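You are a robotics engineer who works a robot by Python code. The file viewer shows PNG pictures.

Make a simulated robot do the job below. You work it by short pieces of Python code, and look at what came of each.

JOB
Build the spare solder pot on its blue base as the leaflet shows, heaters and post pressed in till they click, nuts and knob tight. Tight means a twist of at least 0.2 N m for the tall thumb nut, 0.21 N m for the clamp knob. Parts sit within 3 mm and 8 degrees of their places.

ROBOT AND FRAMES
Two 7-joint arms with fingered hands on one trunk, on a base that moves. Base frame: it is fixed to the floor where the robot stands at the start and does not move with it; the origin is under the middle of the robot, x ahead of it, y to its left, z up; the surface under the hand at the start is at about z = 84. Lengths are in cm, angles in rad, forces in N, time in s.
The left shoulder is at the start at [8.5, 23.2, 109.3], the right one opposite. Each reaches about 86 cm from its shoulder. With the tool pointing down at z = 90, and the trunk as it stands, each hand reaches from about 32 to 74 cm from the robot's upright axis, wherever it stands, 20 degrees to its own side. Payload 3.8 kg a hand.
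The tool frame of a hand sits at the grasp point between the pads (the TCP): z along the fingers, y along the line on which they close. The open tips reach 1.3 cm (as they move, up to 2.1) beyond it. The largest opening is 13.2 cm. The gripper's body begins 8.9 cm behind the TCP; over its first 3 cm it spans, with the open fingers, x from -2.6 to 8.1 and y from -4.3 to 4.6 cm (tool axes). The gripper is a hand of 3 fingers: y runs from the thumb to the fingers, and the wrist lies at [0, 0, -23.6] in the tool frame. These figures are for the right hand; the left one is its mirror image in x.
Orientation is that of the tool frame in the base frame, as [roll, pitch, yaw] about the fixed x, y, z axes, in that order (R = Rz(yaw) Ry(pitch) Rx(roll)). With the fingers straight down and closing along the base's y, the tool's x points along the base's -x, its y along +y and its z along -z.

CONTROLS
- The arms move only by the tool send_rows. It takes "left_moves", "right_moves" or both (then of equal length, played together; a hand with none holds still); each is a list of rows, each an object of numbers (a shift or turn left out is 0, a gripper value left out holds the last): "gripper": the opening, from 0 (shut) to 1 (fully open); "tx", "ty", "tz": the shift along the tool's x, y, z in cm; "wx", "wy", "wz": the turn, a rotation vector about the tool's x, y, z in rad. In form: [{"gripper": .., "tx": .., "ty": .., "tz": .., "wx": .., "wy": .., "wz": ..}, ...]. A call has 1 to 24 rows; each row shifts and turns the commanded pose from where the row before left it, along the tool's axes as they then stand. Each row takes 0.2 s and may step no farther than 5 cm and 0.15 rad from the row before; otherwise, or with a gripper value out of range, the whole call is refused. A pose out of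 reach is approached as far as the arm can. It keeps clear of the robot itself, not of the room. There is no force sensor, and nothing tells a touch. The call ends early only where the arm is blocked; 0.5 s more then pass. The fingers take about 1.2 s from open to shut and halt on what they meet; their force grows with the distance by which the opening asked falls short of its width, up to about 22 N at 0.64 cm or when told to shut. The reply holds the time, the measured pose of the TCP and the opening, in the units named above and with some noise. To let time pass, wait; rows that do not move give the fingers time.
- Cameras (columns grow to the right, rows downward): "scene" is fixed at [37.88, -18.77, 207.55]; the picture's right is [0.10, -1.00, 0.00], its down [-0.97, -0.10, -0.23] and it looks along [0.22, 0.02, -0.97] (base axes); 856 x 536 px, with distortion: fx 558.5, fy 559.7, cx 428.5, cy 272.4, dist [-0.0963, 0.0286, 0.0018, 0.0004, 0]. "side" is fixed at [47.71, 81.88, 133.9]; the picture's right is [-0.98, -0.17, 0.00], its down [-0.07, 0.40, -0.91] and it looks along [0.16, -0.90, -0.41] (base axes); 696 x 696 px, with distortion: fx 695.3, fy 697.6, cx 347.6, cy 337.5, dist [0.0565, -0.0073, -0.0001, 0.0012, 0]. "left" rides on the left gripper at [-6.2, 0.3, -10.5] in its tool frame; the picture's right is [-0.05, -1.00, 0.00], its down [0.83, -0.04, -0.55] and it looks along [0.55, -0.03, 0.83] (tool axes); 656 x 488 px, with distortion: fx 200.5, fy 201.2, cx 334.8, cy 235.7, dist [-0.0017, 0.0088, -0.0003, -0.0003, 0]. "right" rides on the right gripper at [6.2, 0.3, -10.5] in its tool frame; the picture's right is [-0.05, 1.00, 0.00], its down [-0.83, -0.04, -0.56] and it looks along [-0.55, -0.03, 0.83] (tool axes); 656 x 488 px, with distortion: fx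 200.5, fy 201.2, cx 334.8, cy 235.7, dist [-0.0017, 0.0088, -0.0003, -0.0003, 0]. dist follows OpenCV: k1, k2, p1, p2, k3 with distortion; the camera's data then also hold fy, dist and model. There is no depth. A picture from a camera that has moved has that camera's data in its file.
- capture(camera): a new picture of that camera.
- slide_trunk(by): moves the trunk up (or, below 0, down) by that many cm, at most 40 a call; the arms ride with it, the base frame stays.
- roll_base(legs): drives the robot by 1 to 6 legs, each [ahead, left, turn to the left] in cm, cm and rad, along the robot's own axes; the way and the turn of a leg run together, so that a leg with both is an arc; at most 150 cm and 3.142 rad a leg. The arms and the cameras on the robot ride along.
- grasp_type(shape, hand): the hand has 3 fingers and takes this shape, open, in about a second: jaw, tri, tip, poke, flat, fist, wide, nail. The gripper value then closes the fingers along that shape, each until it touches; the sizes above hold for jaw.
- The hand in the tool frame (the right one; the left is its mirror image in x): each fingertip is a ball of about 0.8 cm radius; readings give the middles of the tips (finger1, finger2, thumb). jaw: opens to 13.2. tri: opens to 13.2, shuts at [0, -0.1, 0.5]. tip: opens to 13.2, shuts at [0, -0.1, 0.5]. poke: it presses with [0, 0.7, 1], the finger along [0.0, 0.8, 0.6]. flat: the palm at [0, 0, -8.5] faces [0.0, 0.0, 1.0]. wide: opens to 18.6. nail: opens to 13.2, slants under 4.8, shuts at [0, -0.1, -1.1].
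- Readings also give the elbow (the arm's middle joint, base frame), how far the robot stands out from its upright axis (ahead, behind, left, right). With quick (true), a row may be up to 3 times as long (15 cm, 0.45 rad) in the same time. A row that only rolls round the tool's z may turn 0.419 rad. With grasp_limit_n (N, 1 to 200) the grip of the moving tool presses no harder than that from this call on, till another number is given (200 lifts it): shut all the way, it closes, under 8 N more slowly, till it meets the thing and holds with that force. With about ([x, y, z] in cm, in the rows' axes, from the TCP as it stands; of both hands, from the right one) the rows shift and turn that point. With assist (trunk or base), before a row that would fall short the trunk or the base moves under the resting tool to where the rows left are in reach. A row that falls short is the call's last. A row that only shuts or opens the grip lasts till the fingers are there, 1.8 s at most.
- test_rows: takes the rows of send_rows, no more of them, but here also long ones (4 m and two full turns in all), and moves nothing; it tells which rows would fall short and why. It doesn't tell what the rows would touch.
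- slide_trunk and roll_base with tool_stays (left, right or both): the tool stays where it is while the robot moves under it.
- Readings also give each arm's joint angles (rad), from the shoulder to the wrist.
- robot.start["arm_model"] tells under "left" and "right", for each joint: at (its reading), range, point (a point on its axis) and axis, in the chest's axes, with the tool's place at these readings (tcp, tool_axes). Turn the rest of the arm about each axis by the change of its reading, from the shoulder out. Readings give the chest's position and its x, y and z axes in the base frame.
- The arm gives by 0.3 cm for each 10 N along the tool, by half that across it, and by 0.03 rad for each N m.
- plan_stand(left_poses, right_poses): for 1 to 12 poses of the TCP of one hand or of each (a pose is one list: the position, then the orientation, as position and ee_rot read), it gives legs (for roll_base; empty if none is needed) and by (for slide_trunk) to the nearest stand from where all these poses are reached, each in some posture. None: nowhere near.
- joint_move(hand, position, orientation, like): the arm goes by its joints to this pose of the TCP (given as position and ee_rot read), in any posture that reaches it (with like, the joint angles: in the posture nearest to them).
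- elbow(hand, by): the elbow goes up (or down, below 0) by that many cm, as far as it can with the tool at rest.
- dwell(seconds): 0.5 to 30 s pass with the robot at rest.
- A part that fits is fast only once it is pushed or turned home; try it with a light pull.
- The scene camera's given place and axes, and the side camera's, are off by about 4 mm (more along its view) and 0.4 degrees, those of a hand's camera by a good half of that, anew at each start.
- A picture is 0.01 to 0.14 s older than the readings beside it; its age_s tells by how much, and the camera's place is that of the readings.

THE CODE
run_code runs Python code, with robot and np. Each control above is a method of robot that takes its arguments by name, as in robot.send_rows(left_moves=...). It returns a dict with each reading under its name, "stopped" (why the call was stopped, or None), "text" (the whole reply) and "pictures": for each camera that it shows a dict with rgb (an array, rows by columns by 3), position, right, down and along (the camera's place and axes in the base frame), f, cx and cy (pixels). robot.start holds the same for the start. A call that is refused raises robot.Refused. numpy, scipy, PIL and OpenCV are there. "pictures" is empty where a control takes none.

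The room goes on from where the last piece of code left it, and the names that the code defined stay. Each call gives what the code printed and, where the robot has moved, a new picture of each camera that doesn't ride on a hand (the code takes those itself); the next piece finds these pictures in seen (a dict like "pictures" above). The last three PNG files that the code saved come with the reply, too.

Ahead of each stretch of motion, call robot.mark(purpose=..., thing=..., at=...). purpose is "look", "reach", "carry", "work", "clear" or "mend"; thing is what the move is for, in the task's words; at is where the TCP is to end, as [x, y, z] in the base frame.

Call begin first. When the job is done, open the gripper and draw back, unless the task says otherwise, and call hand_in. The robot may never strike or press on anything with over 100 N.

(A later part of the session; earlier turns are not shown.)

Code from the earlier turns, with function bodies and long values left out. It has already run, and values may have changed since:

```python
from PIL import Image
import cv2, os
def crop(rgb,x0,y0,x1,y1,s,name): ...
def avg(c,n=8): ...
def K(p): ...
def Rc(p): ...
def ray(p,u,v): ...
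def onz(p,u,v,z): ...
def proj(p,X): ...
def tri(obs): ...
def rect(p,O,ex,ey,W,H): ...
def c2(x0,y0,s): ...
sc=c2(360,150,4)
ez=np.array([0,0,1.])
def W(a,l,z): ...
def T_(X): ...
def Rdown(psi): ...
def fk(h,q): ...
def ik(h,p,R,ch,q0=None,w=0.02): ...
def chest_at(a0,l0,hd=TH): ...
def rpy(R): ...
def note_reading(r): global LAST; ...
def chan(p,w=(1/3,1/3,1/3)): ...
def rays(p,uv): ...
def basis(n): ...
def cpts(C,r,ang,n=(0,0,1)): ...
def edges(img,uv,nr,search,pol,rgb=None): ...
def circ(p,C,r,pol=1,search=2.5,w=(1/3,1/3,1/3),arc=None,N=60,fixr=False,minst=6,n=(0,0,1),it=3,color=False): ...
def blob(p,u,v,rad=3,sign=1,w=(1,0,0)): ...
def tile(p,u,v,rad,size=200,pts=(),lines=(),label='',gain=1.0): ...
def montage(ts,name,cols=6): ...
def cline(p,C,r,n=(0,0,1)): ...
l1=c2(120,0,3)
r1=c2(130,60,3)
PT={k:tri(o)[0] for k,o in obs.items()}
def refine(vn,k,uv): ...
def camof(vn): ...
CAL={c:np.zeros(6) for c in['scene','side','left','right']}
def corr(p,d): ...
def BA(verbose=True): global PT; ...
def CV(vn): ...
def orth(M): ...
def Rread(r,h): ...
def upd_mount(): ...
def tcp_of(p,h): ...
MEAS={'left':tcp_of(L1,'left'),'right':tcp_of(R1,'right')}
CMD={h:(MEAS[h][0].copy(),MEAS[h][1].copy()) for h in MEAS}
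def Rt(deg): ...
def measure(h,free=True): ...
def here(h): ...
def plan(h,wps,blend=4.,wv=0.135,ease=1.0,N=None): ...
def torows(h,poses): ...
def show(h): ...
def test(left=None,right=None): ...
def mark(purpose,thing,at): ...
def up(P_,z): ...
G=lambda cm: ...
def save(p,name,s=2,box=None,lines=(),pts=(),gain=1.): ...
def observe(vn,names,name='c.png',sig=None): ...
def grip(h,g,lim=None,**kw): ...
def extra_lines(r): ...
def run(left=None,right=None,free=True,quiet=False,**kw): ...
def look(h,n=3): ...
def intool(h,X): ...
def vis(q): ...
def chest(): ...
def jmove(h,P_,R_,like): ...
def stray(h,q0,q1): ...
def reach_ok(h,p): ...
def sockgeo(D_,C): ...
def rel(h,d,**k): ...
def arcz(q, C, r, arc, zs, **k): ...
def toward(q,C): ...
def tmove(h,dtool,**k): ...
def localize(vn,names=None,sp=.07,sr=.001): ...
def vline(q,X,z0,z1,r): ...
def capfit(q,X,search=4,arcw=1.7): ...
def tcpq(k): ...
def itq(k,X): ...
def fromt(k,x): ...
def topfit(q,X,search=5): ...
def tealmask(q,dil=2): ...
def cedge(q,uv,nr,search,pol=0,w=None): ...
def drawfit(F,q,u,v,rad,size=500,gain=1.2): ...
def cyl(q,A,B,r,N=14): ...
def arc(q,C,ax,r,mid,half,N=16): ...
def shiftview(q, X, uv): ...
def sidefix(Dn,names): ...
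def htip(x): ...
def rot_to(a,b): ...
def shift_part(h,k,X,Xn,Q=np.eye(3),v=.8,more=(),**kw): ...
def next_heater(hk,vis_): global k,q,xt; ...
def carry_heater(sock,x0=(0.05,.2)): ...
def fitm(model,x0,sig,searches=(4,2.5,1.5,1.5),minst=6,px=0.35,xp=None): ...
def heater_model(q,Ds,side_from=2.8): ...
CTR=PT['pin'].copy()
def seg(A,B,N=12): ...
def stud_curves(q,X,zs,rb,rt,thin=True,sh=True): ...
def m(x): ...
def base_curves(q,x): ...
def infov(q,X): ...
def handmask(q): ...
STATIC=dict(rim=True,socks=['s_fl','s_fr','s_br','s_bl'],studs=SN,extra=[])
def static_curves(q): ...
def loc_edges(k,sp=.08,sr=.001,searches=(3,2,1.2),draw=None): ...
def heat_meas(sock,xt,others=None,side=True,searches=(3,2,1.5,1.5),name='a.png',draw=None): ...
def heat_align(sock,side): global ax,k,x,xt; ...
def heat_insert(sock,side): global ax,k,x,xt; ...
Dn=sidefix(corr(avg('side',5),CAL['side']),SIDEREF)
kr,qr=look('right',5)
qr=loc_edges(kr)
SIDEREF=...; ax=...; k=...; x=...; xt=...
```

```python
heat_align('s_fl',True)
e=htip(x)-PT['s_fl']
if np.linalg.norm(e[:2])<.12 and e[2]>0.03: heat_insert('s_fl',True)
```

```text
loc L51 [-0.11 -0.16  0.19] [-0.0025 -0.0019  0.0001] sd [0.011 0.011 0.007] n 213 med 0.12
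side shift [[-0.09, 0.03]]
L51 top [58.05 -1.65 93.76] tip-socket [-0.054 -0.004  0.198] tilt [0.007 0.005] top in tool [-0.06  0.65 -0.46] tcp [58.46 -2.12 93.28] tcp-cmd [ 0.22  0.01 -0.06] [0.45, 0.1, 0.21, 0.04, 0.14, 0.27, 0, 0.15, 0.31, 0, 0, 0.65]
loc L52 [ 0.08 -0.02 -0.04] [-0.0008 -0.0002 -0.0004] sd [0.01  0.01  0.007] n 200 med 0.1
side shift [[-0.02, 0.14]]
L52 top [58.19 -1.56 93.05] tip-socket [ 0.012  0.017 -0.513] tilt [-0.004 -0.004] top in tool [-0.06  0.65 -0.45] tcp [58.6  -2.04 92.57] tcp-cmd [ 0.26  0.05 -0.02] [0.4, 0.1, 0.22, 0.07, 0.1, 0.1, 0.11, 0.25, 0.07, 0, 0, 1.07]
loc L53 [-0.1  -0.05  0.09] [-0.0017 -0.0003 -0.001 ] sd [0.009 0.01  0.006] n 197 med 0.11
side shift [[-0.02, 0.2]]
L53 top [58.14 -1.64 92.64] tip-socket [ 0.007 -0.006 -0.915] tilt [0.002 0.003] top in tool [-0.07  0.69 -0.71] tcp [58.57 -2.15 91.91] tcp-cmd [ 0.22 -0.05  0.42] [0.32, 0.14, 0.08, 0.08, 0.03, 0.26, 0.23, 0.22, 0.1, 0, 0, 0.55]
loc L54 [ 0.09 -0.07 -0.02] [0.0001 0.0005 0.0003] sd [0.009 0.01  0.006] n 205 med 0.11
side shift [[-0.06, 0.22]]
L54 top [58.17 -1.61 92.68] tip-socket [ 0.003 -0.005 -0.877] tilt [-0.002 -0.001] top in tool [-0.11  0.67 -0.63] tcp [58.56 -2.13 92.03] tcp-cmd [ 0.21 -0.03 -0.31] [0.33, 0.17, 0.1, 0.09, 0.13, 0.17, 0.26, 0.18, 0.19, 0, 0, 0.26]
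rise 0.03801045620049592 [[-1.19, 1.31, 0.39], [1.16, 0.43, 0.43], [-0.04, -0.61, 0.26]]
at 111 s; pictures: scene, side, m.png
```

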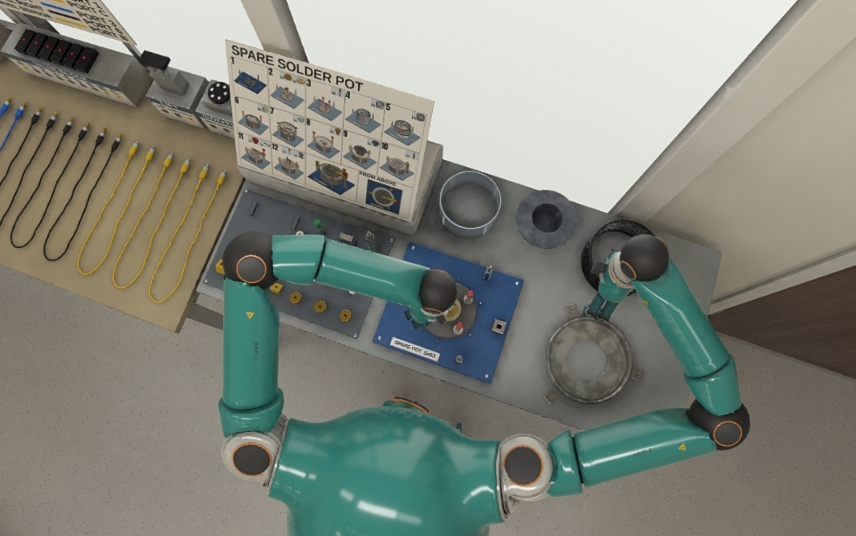

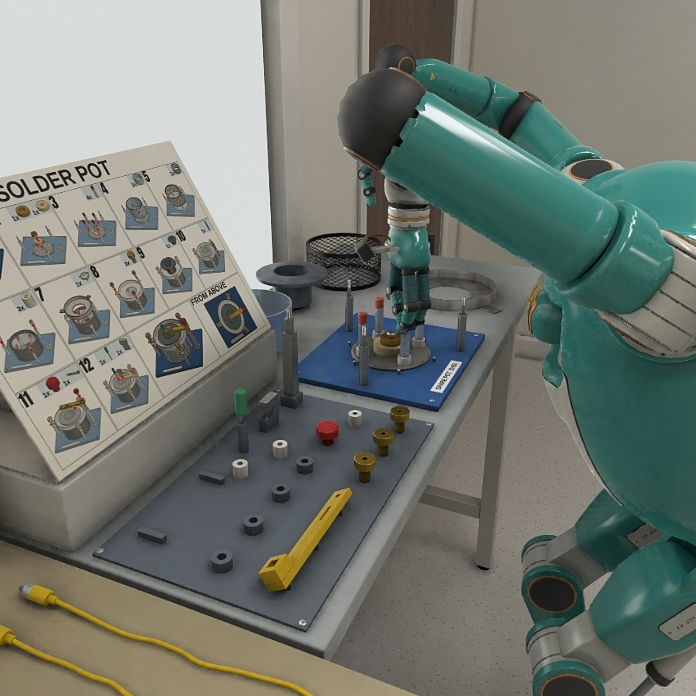

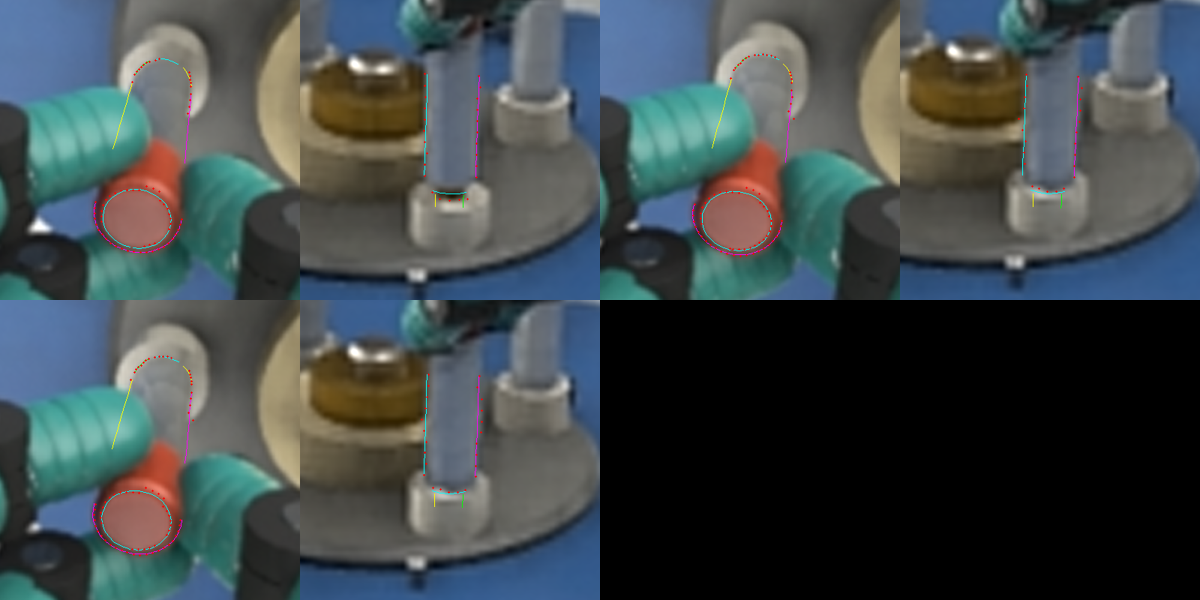

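```python
Sn=corr(avg('scene',8),CAL['scene']); kr,qr=look('right',5); qr=loc_edges(kr)
vw={'S':Sn,'S0':CV('S'),'D':CV('D'),'R0':CV('R0'),'R1':CV('R1'),'L1':CV('L1'),'Rn':qr,'R2':CV('R2'),'R13':CV('R13'),'L42':CV('L42')}
def ring_curves(q,C,r,o={},N=60,a0=0,a1=2*np.pi):
    X=cpts(C,r,np.linspace(a0,a1,N)); ok=infov(q,X) if q['f']<400 else np.ones(N,bool)
    return (q,X,o)
# wall: vertical edge of the window frame seen by scene and side
def vline_xy(obs):
    A=[];b=[]
    for q,u,v in obs:
        d=ray(q,u,v); n=np.array([-d[1],d[0]]);n/=np.linalg.norm(n); A.append(n); b.append(n@np.array(q['position'])[:2])
    return T_(np.r_[np.linalg.lstsq(np.array(A),np.array(b),rcond=None)[0],0])
print('frame',vline_xy([(vw['S0'],700,116),(vw['D'],266,130),(vw['R1'],*r1(445,700))]))
print('table back edge',T_(onz(vw['S0'],*sc(332,38),84)),T_(onz(vw['S0'],*sc(992,250),84)),T_(onz(vw['S0'],*sc(1445,410),84)))
print('stand corner',T_(onz(vw['S0'],*sc(212,340),84)),T_(onz(vw['L1'],*l1(657,180),84)))
for v in('R13','R14','L20','L25'):
    q_=CV(v); out=[]
    for ang in np.radians(np.arange(0,360,60)):
        X=CTR*[1,1,0]+W(7.25*np.cos(ang),7.25*np.sin(ang),85.45); uv=proj(q_,X)
        out.append(tile(q_,*uv,12,110,pts=[uv],label=v))
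    if v=='R14': t1=out
    if v=='L20': t2=out
montage(t1+t2,'c.png',12)
L_=lambda q:[cline(q,up(PT['sleeve'],90.8),6.7),cline(q,up(PT['cage'],91.3),7.6),cline(q,up(PT['cruc'],91),6.5),cline(q,up(PT['sleeve'],84),6.7)]
save(Sn,'a.png',4,(425,160,680,305),lines=L_(Sn)); save(qr,'b.png',2,(0,0,656,400),lines=L_(qr))
```

```text
loc R55 [ 0.02 -0.04 -0.01] [ 0.0005  0.0002 -0.0003] sd [0.035 0.044 0.062] n 126 med 0.17
frame [100.3787566  -35.03161041   0.        ]
table back edge [95.94913069  7.90802037 84.        ] [ 96.31887401 -33.21082366  84.        ] [ 96.01114317 -61.35990825  84.        ]
stand corner [75.73459174  8.24580643 84.        ] [75.59974787  7.89740428 84.        ]
at 111 s; pictures: c.png, a.png, b.png
```

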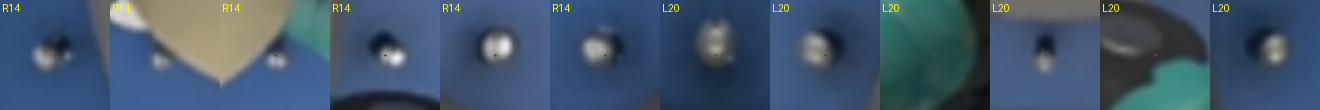

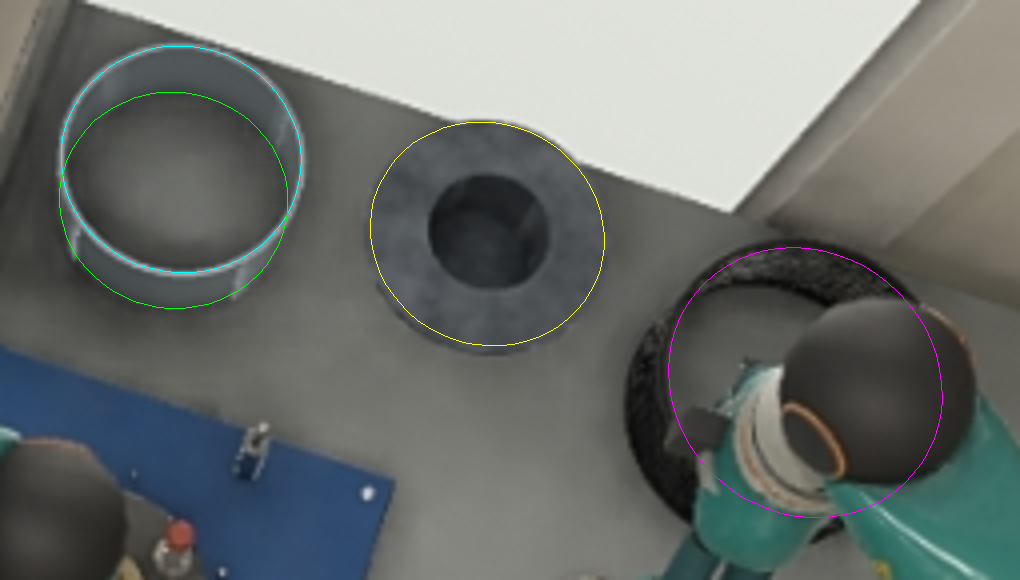

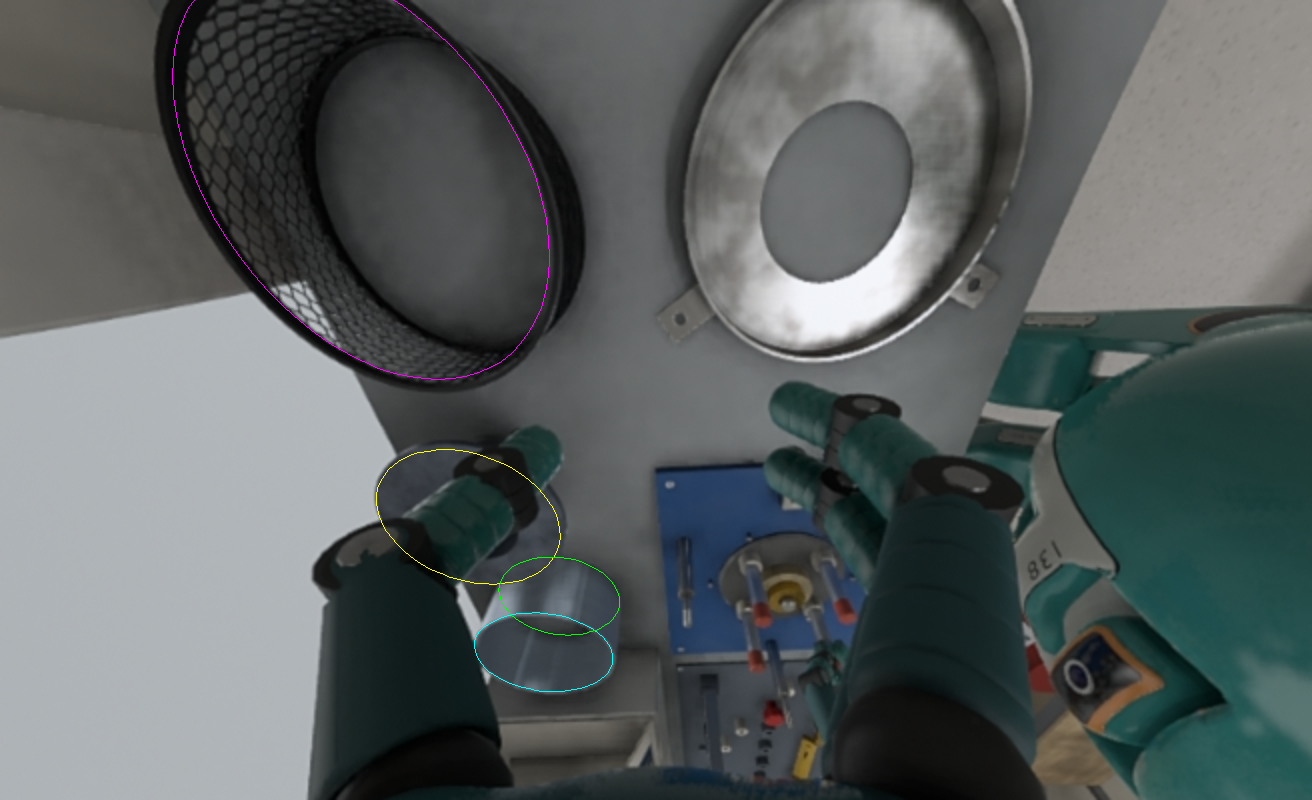

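```python
mark('clear','heater',here('left')[0]+[0,0,6])
grip('left',G(3.4))
mark('reach','steel sleeve, step 4',up(PT['sleeve'],96))
r=note_reading(robot.grasp_type(shape='wide',hand='right')); print(r['right_fingertips'],r['right_finger_gap'])
pl_=plan('left',[dict(d=(0,0,6.5),v=2.5,b=3),dict(p=up(PT['sp3'],98.5),R=Rt(90),v=3.5,b=2.5),dict(p=up(PT['sp3'],94),v=2)])
pr=plan('right',[dict(p=up(PT['sleeve'],101),R=Rt(90),v=3,g=16/18.6),dict(p=up(PT['sleeve'],95),v=2)])
if reach_ok('right',pr):
    run(pl_,pr); print(LAST['right_fingertips'])
    k,q=look('right',4); print(k)
    save(q,'a.png',2,(0,0,656,400),lines=L_(q))
    Dn=corr(avg('side',5),CAL['side']); Pm,Rm=MEAS['left']
    gl=[proj(Dn,[Pm+Rm@[0,y,-9],Pm+Rm@[0,y,1.3]]) for y in(-6,-4,-2,0,2,4,6)]+[proj(Dn,[Pm+Rm@[0,-7,z],Pm+Rm@[0,7,z]]) for z in(1.3,0,-2,-4)]
    tile(Dn,*proj(Dn,Pm+[0,0,4]),65,700,lines=gl,gain=1.3).save('b.png')
```

```text
left gap 3.45 tips [[-1.15, 2.62, 0.46], [1.15, 2.65, 0.5], [-0.03, -2.65, 0.36]]
[[1.24, 10.13, -1.16], [-1.23, 9.98, -1.08], [0.0, -9.97, -1.24]] 15.37
left T [58.61 16.28 94.03] yaw 89.9 lean [0.0008 0.0017] meas-cmd [ 0.11 -0.03 -0.01] gap 3.39 q [2.57, 1.22, -1.85, 2.15, -1.13, 1.28, 1.05]
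right T [85.7  -1.75 94.87] yaw 90.3 lean [0.0018 0.0019] meas-cmd [-0.    0.23  0.06] gap 16.05 q [2.14, 0.75, -1.33, 1.06, -1.42, 1.69, 1.03]
[[1.2, 8.73, -0.42], [-1.17, 8.82, -0.44], [0.0, -8.85, -0.4]]
R56
at 117 s; pictures: scene, side, a.png, b.png
```

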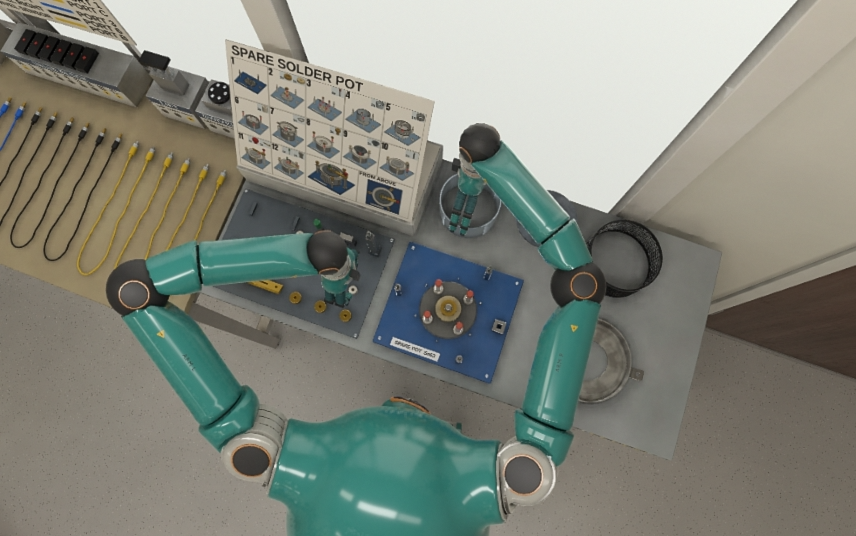

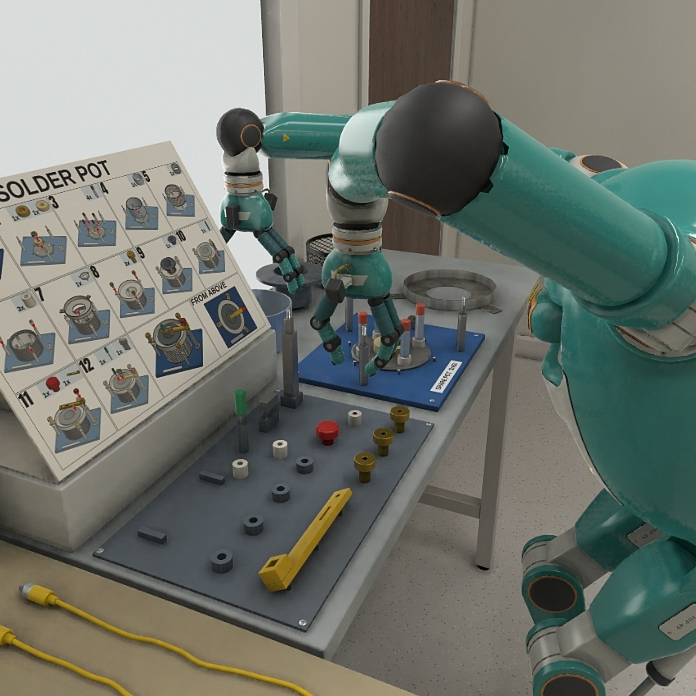

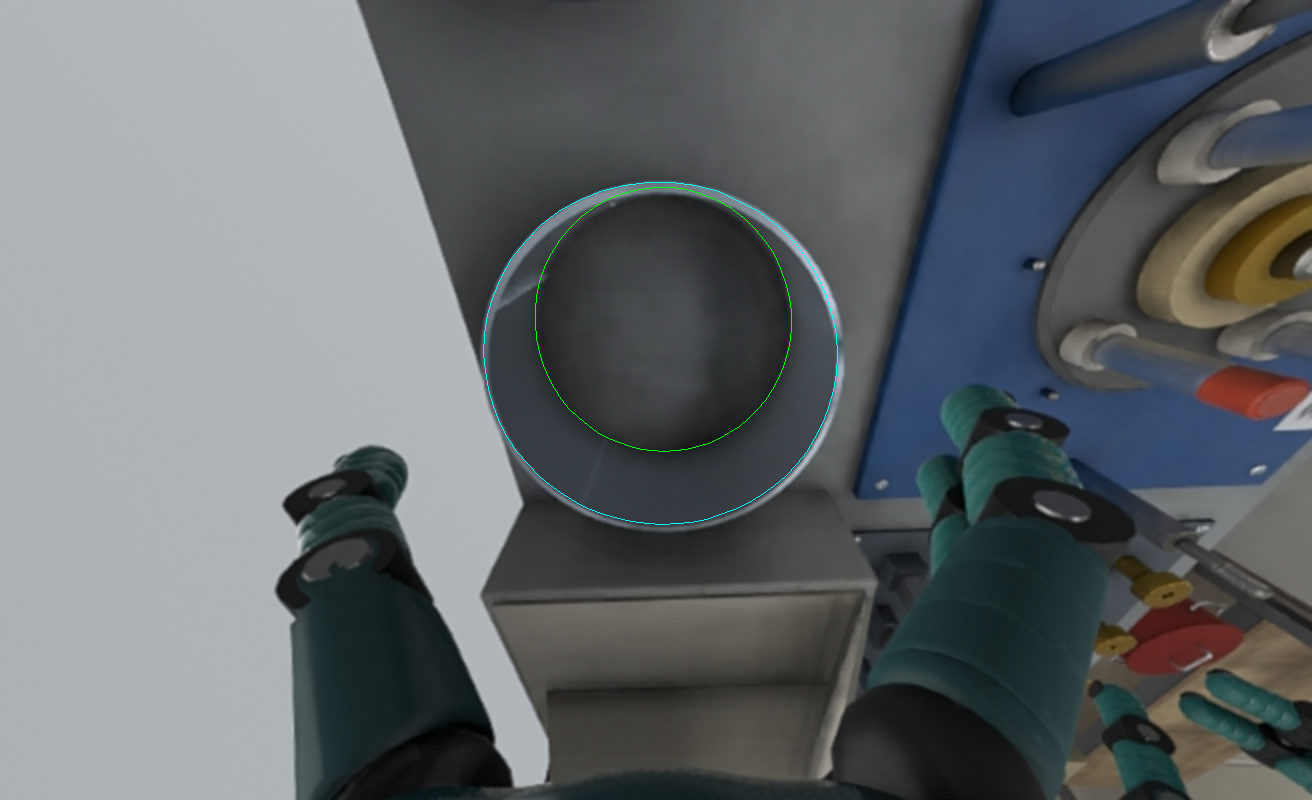

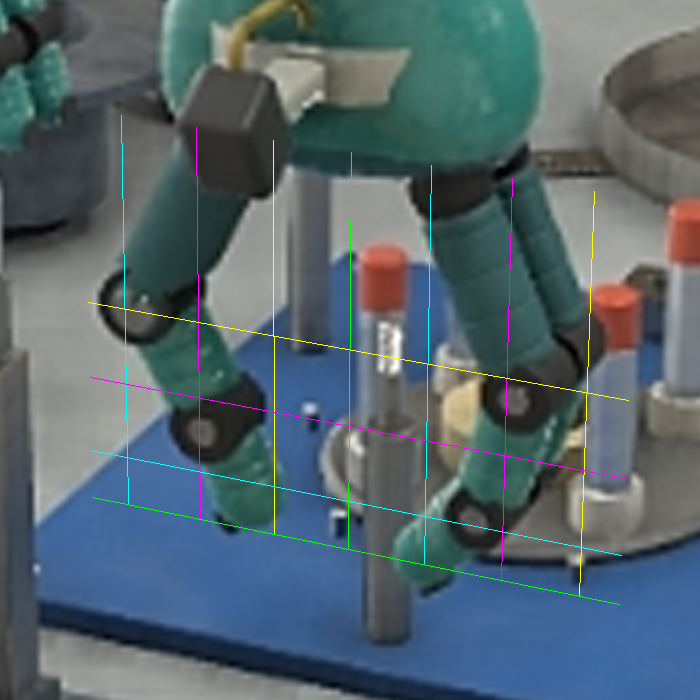

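```python
STATIC['socks']=[]
q=loc_edges(k)
def m(x):
    C=np.r_[x[:2],0]; zt,ro,ri=x[2:5]
    c=[(q,cpts(up(C,zt),ro,np.linspace(0,2*np.pi,80)),dict(search=3)),(q,arc(q,up(C,zt),ez,ri,np.pi,2.0,50),dict(search=2)),(q,arc(q,up(C,84),ez,ri,np.pi,2.2,50),dict(minst=2.5))]
    c+=[(vw['L42'],arc(vw['L42'],up(C,84),ez,ro,0,.7,20)),(vw['L1'],arc(vw['L1'],up(C,84),ez,ro,-.3,.6,20))]
    return c
F=fitm(m,np.r_[PT['sleeve'][:2]+W(-.08,.08,0)[:2],90.8,6.88,6.62],[.3,.3,.3,.2,.2],searches=(3,2,1.5,1.2))
SL=F['x']; print(np.round(T_(np.r_[SL[:3]]),2),SL[3:],np.round(F['sd'],3),F['rms'])
drawfit(F,q,*proj(q,np.r_[SL[:3]]),100,800,gain=1.5).save('a.png')
```

```text
loc R56 [-0.04 -0.12 -0.09] [0.0004 0.0001 0.0001] sd [0.028 0.033 0.033] n 34 med 0.08
[85.86 -1.93 90.94] [6.85971951 6.58740962] [0.005 0.008 0.017 0.009 0.007] [(80, 0.08), (50, 0.06), (47, 0.34), (0, 0), (9, 0.55)]
at 117 s; pictures: a.png
```

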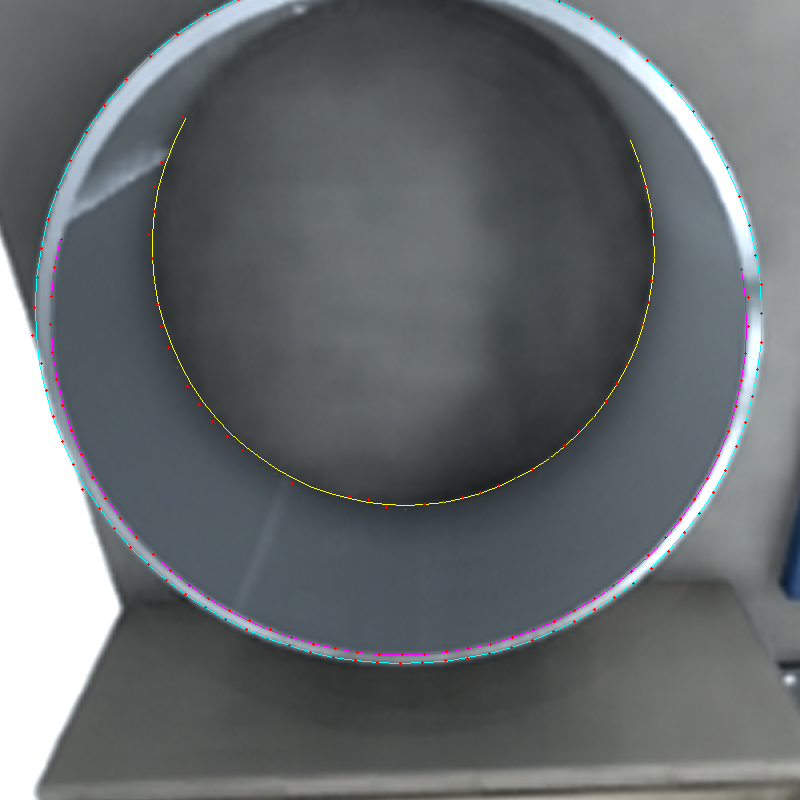

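```python
C=np.r_[SL[:3]]; tgt=C-Rt(90)@np.array([0,0,-.9]); 
mark('reach','steel sleeve',tgt)
run(right=plan('right',[dict(d=tgt-tcpq(k)[0],R=Rt(90),v=1.5)],ease=.5),free=False)
def tubefit(q,C,ro,ri,H,ax=(0,0,-1),sz=.15,st=.02,searches=(4,2.5,1.5,1.2),bottom=True,extra=None,half=(np.pi,2.0,2.0)):
    def m(x):
        a=np.r_[x[3:5],-1]; a/=np.linalg.norm(a); Tp=x[:3]
        c=[(q,arc(q,Tp,a,ro,np.pi,half[0],80),dict(search=4)),(q,arc(q,Tp,a,ri,np.pi,half[1],50),dict(search=2))]
        if bottom: c.append((q,arc(q,Tp+H*a,a,ri,np.pi,half[2],50),dict(minst=3)))
        return c+(extra(Tp,a) if extra else [])
    ax=np.array(ax,float); F=fitm(m,np.r_[C,ax[:2]/-ax[2]],[.4,.4,sz,st,st],searches=searches)
    a=np.r_[F['x'][3:5],-1]; return F,F['x'][:3],a/np.linalg.norm(a)
k,q=look('right'); F,C1,a1=tubefit(q,C,6.86,6.59,6.94,st=.002); print(k,T_(C1),itq(k,C1),F['rms'])
ims=[drawfit(F,q,*proj(q,C1),150,600,gain=1.5)]
if np.linalg.norm(itq(k,C1)[:2])<.4:
    grip('right',0,lim=22); note_reading(robot.send_rows(right_moves=[{},{}])); measure('right',False); show('right'); print(LAST['right_fingertips'])
    k,q=look('right'); F,C1,a1=tubefit(q,C,6.86,6.59,6.94); print(k,T_(C1),itq(k,C1),T_(a1),F['rms'])
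    ims.append(drawfit(F,q,*proj(q,C1),150,600,gain=1.5))
montage(ims,'a.png')
```

```text
right T [86.   -2.05 90.03] yaw 89.8 lean [ 0.0006 -0.0061] meas-cmd [ 0.17 -0.05  0.06] gap 16.05 q [2.06, 0.75, -1.35, 1.1, -1.46, 1.61, 1.06]
R57 [85.90727727 -1.8929477  91.02083944] [-0.1512844   0.09283745 -0.98936552] [(78, 0.09), (47, 0.06), (44, 0.35)]
right gap 12.88 tips [[1.25, 7.56, 0.38], [-1.2, 7.46, 0.35], [-0.02, -7.52, 0.25]]
right T [85.99 -1.94 90.22] yaw 89.8 lean [ 0.0055 -0.0057] meas-cmd [0.16 0.06 0.24] gap 12.92 q [2.06, 0.75, -1.35, 1.1, -1.46, 1.61, 1.06]
[[1.25, 7.56, 0.38], [-1.2, 7.46, 0.35], [-0.02, -7.52, 0.25]]
R58 [85.91706522 -1.78206568 91.03955487] [-0.15281925  0.066723   -0.82425977] [ 0.0036633  -0.00297079 -0.99998888] [(69, 0.09), (43, 0.06), (44, 0.28)]
at 120 s; pictures: scene, side, a.png
```

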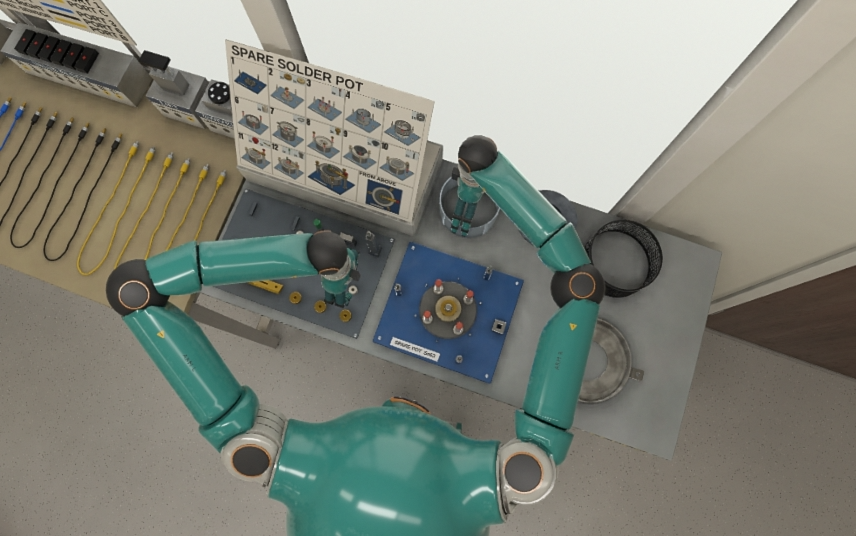

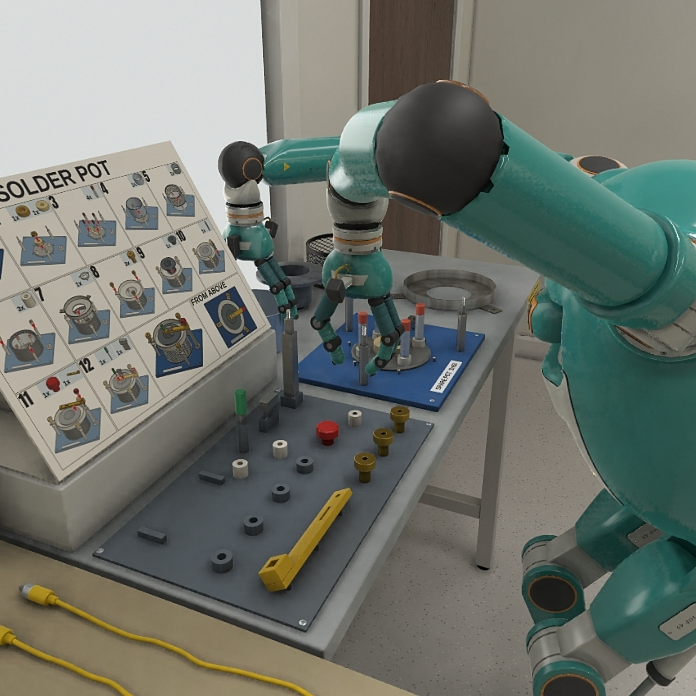

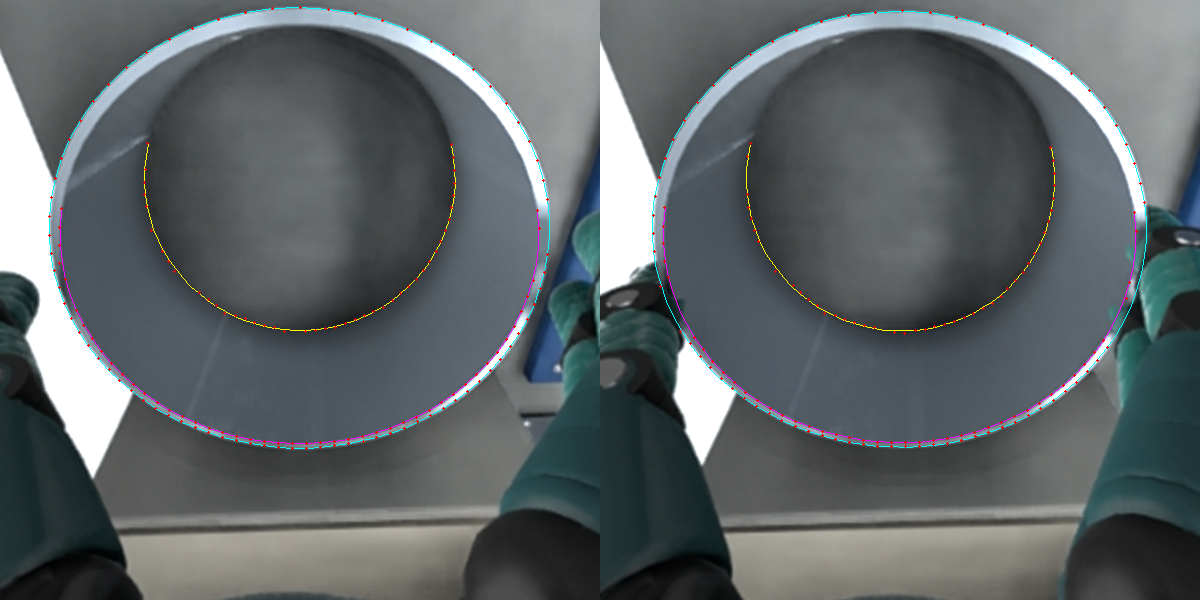

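```python
slt=(itq(k,C1),tcpq(k)[1].T@a1); P_=here('right')[0]
tg=up(CTR,99.6)-Rt(90)@np.r_[slt[0][:2],0]
mark('carry','steel sleeve round the heaters',tg)
run(right=plan('right',[dict(d=(0,0,1.2),v=1,b=0),dict(p=up(P_,102.5),v=3,b=3),dict(p=up(tg,102.5),R=Rt(90),v=3.5,b=2),dict(p=tg,v=1.8)]))
print(LAST['right_fingertips'])
k,q=look('right',4); STATIC['socks']=['s_fr','s_br']; q=loc_edges(k,draw='b.png')
F,C1,a1=tubefit(q,fromt(k,slt[0]),6.86,6.59,6.94,ax=tcpq(k)[1]@slt[1]); print(k,T_(C1),itq(k,C1),T_(a1),'bottom',T_(C1+6.94*a1-up(CTR,84.95)),F['rms'])
drawfit(F,q,*proj(q,C1),150,700,gain=1.3).save('a.png')
```

```text
right T [61.74 -5.46 99.7 ] yaw 89.9 lean [ 0.0034 -0.0059] meas-cmd [-0.03  0.07  0.16] gap 12.93 q [2.24, 1.05, -1.2, 2.08, -1.16, 1.67, 1.81]
[[1.14, 7.39, 0.41], [-1.2, 7.46, 0.35], [0.05, -7.64, 0.29]]
loc R59 [-0.07 -0.06  0.02] [ 0.0006 -0.0006  0.0004] sd [0.024 0.019 0.019] n 118 med 0.14
R59 [ 61.78951984  -5.31336082 100.41239171] [-0.19363237  0.02728281 -0.76478769] [ 2.02733117e-04 -4.57572585e-03 -9.99989511e-01] bottom [ 0.08391027 -0.20012318  8.52246451] [(66, 0.09), (43, 0.1), (50, 0.19)]
at 123 s; pictures: scene, side, b.png, a.png
```

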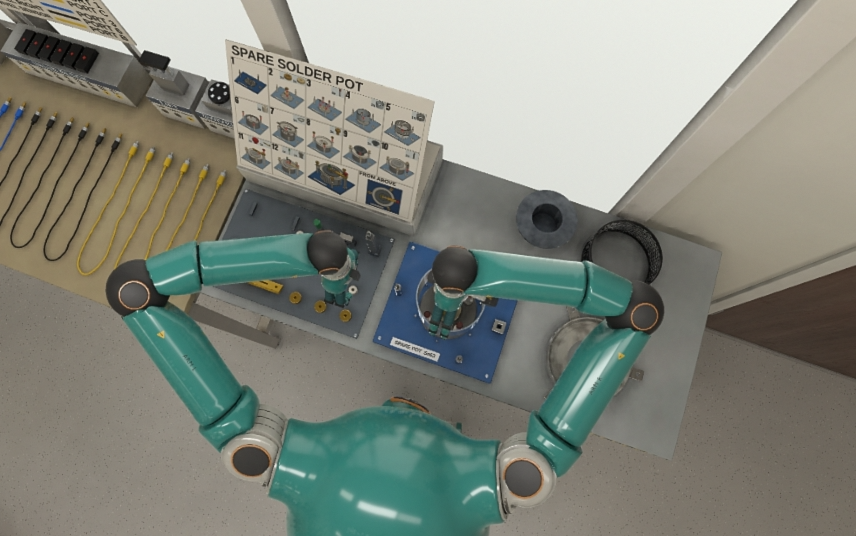

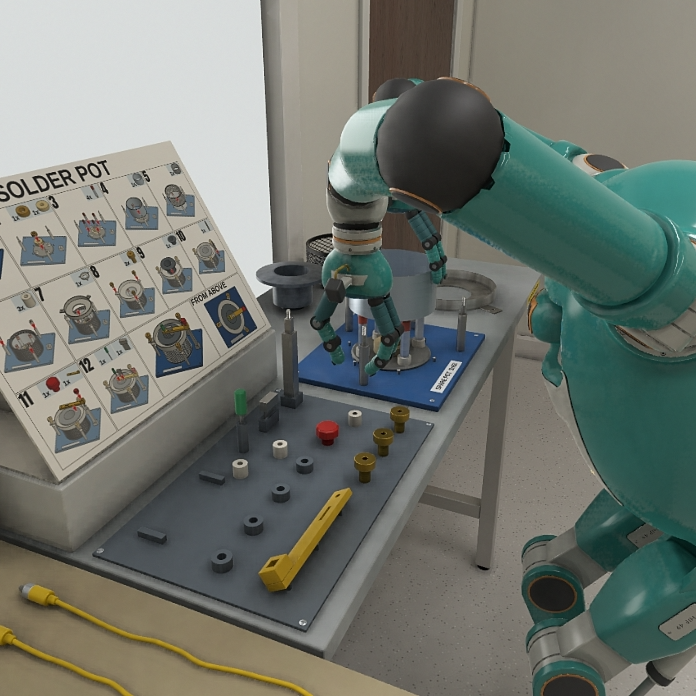

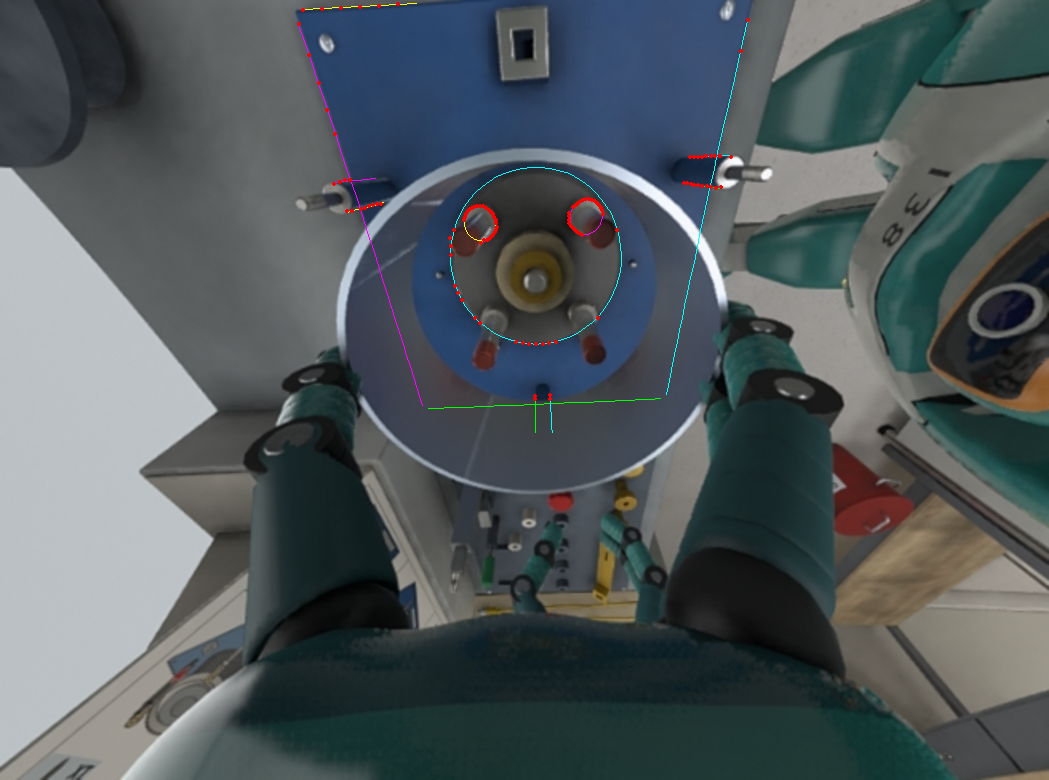

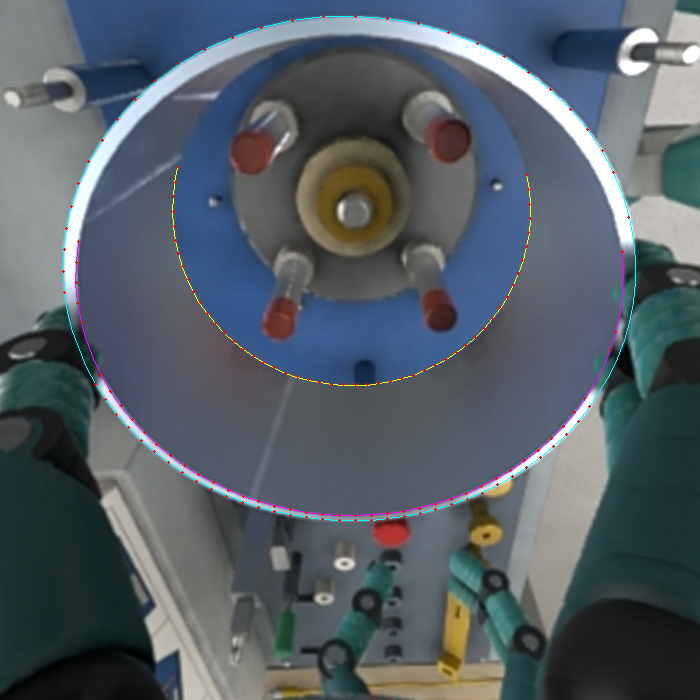

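```python
slt=(itq(k,C1),tcpq(k)[1].T@a1); B=C1+6.94*a1
mark('carry','steel sleeve round the heaters',up(CTR,92.1))
run(right=shift_part('right',k,B,up(CTR,92.9),rot_to(a1,-ez),v=.8,more=[dict(d=(0,0,-6.95),v=1.6)]),free=False)
def sleeve_meas(ro,ri,H,t0,rim=True,name='a.png'):
    k,q=look('right',4); STATIC['socks']=['s_fr','s_br']; STATIC['rim']=False; q=loc_edges(k)
    kl,ql=look('left',4); STATIC['socks']=[]; ql=loc_edges(kl)
    F,C1,a1=tubefit(q,fromt(k,t0[0]),ro,ri,H,ax=tcpq(k)[1]@t0[1],bottom=False,st=.004,extra=lambda Tp,a:[(ql,arc(ql,Tp+H*a,a,ro,0,1.0,30),dict(search=2))]+[(ql,l,dict(search=2)) for l in cyl(ql,Tp+a,Tp+(H-.3)*a,ro,10)],searches=(2.5,1.5,1.2))
    print(k,np.round(T_(C1),2),np.round(itq(k,C1),2),np.round(T_(a1),3),'bottom',np.round(T_(C1+H*a1-up(CTR,84.95)),3),'tcp-cmd',np.round(T_(tcpq(k)[0]-CMD['right'][0]),2),F['rms'])
    montage([drawfit(F,q,*proj(q,C1),160,600,gain=1.3),drawfit(F,ql,*proj(ql,C1+H*a1/2),75,600,gain=1.3)],name)
    return k,C1,a1
k,C1,a1=sleeve_meas(6.86,6.59,6.94,slt)
```

```text
right T [61.81 -5.25 91.96] yaw 89.9 lean [0.0008 0.0019] meas-cmd [ 0.12  0.11 -0.05] gap 12.92 q [2.1, 1.03, -1.27, 2.16, -1.33, 1.56, 1.85]
loc R60 [-0.02 -0.09 -0.13] [0.0006 0.0006 0.0004] sd [0.015 0.011 0.008] n 109 med 0.15
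loc L61 [ 0.03 -0.02 -0.06] [-0.0002  0.0004  0.0005] sd [0.025 0.043 0.034] n 57 med 0.14
R60 [61.77 -5.22 92.77] [-0.19  0.04 -0.75] [-0.004  0.005 -1.   ] bottom [ 0.037 -0.034  0.878] tcp-cmd [ 0.12 -0.05  0.  ] [(68, 0.09), (41, 0.06), (26, 0.61), (9, 0.17), (8, 0.21)]
at 125 s; pictures: scene, side, a.png
```

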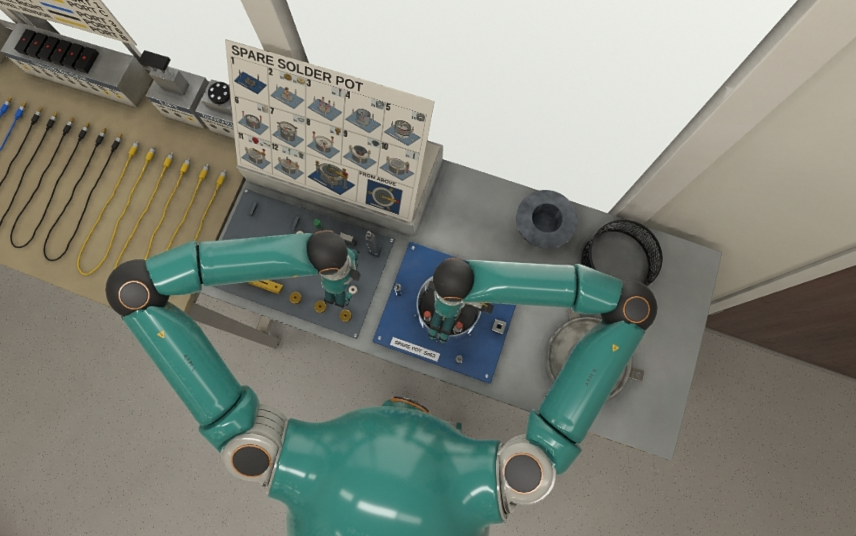

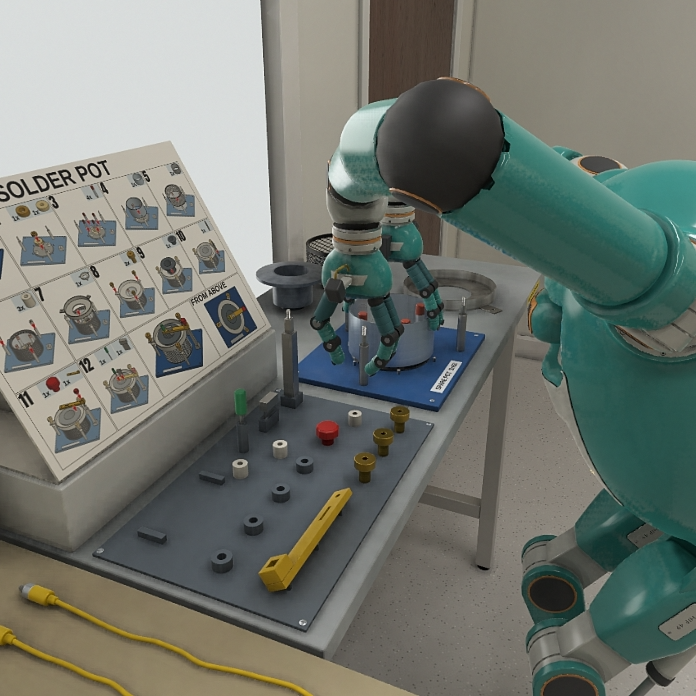

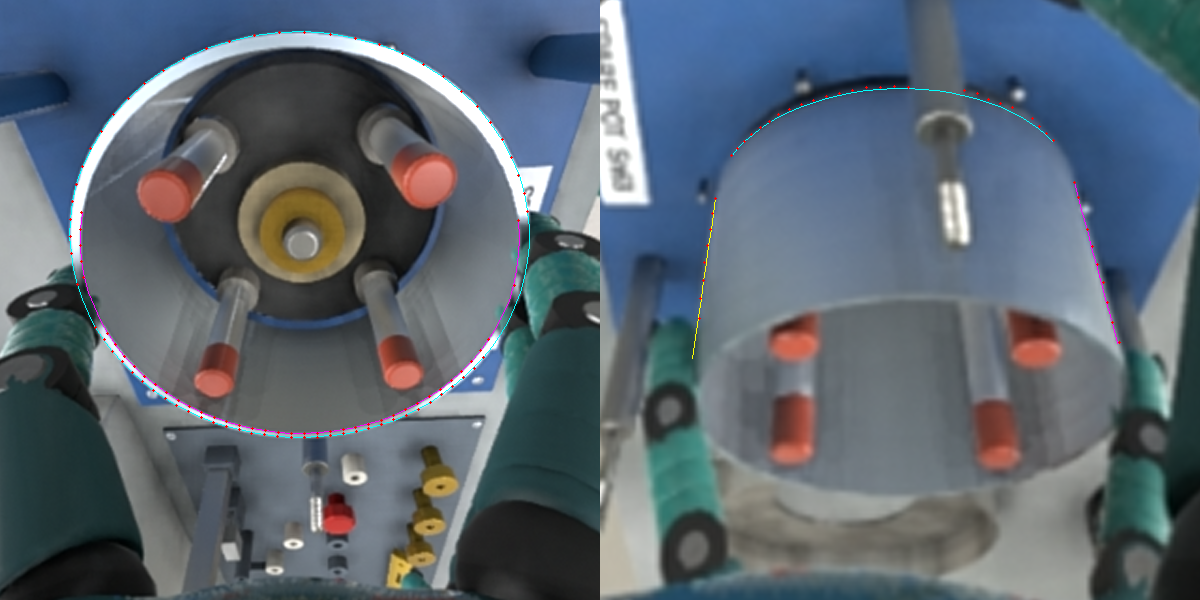

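```python
slt=(itq(k,C1),tcpq(k)[1].T@a1); B=C1+6.94*a1
run(right=shift_part('right',k,B,up(CTR,85.65),rot_to(a1,-ez),v=.3,more=[dict(d=(0,0,-.85),v=.3)]),free=False)
k,C1,a1=sleeve_meas(6.86,6.59,6.94,slt)
```

```text
right T [61.79 -5.17 91.21] yaw 89.8 lean [ 0.0055 -0.0036] meas-cmd [0.16 0.12 0.22] gap 12.92 q [2.09, 1.02, -1.29, 2.17, -1.35, 1.55, 1.87]
loc R62 [ 0.04 -0.12 -0.03] [ 0.0013  0.0004 -0.0004] sd [0.014 0.01  0.007] n 127 med 0.17
loc L63 [ 0.05 -0.02 -0.06] [-0.0003  0.0001  0.0006] sd [0.025 0.045 0.035] n 52 med 0.14
R62 [61.69 -5.1  91.94] [-0.19  0.04 -0.78] [ 0.001 -0.001 -1.   ] bottom [-0.005  0.033  0.046] tcp-cmd [ 0.11 -0.    0.17] [(68, 0.08), (43, 0.06), (16, 0.58), (9, 0.22), (8, 0.14)]
at 126 s; pictures: scene, side, a.png
```

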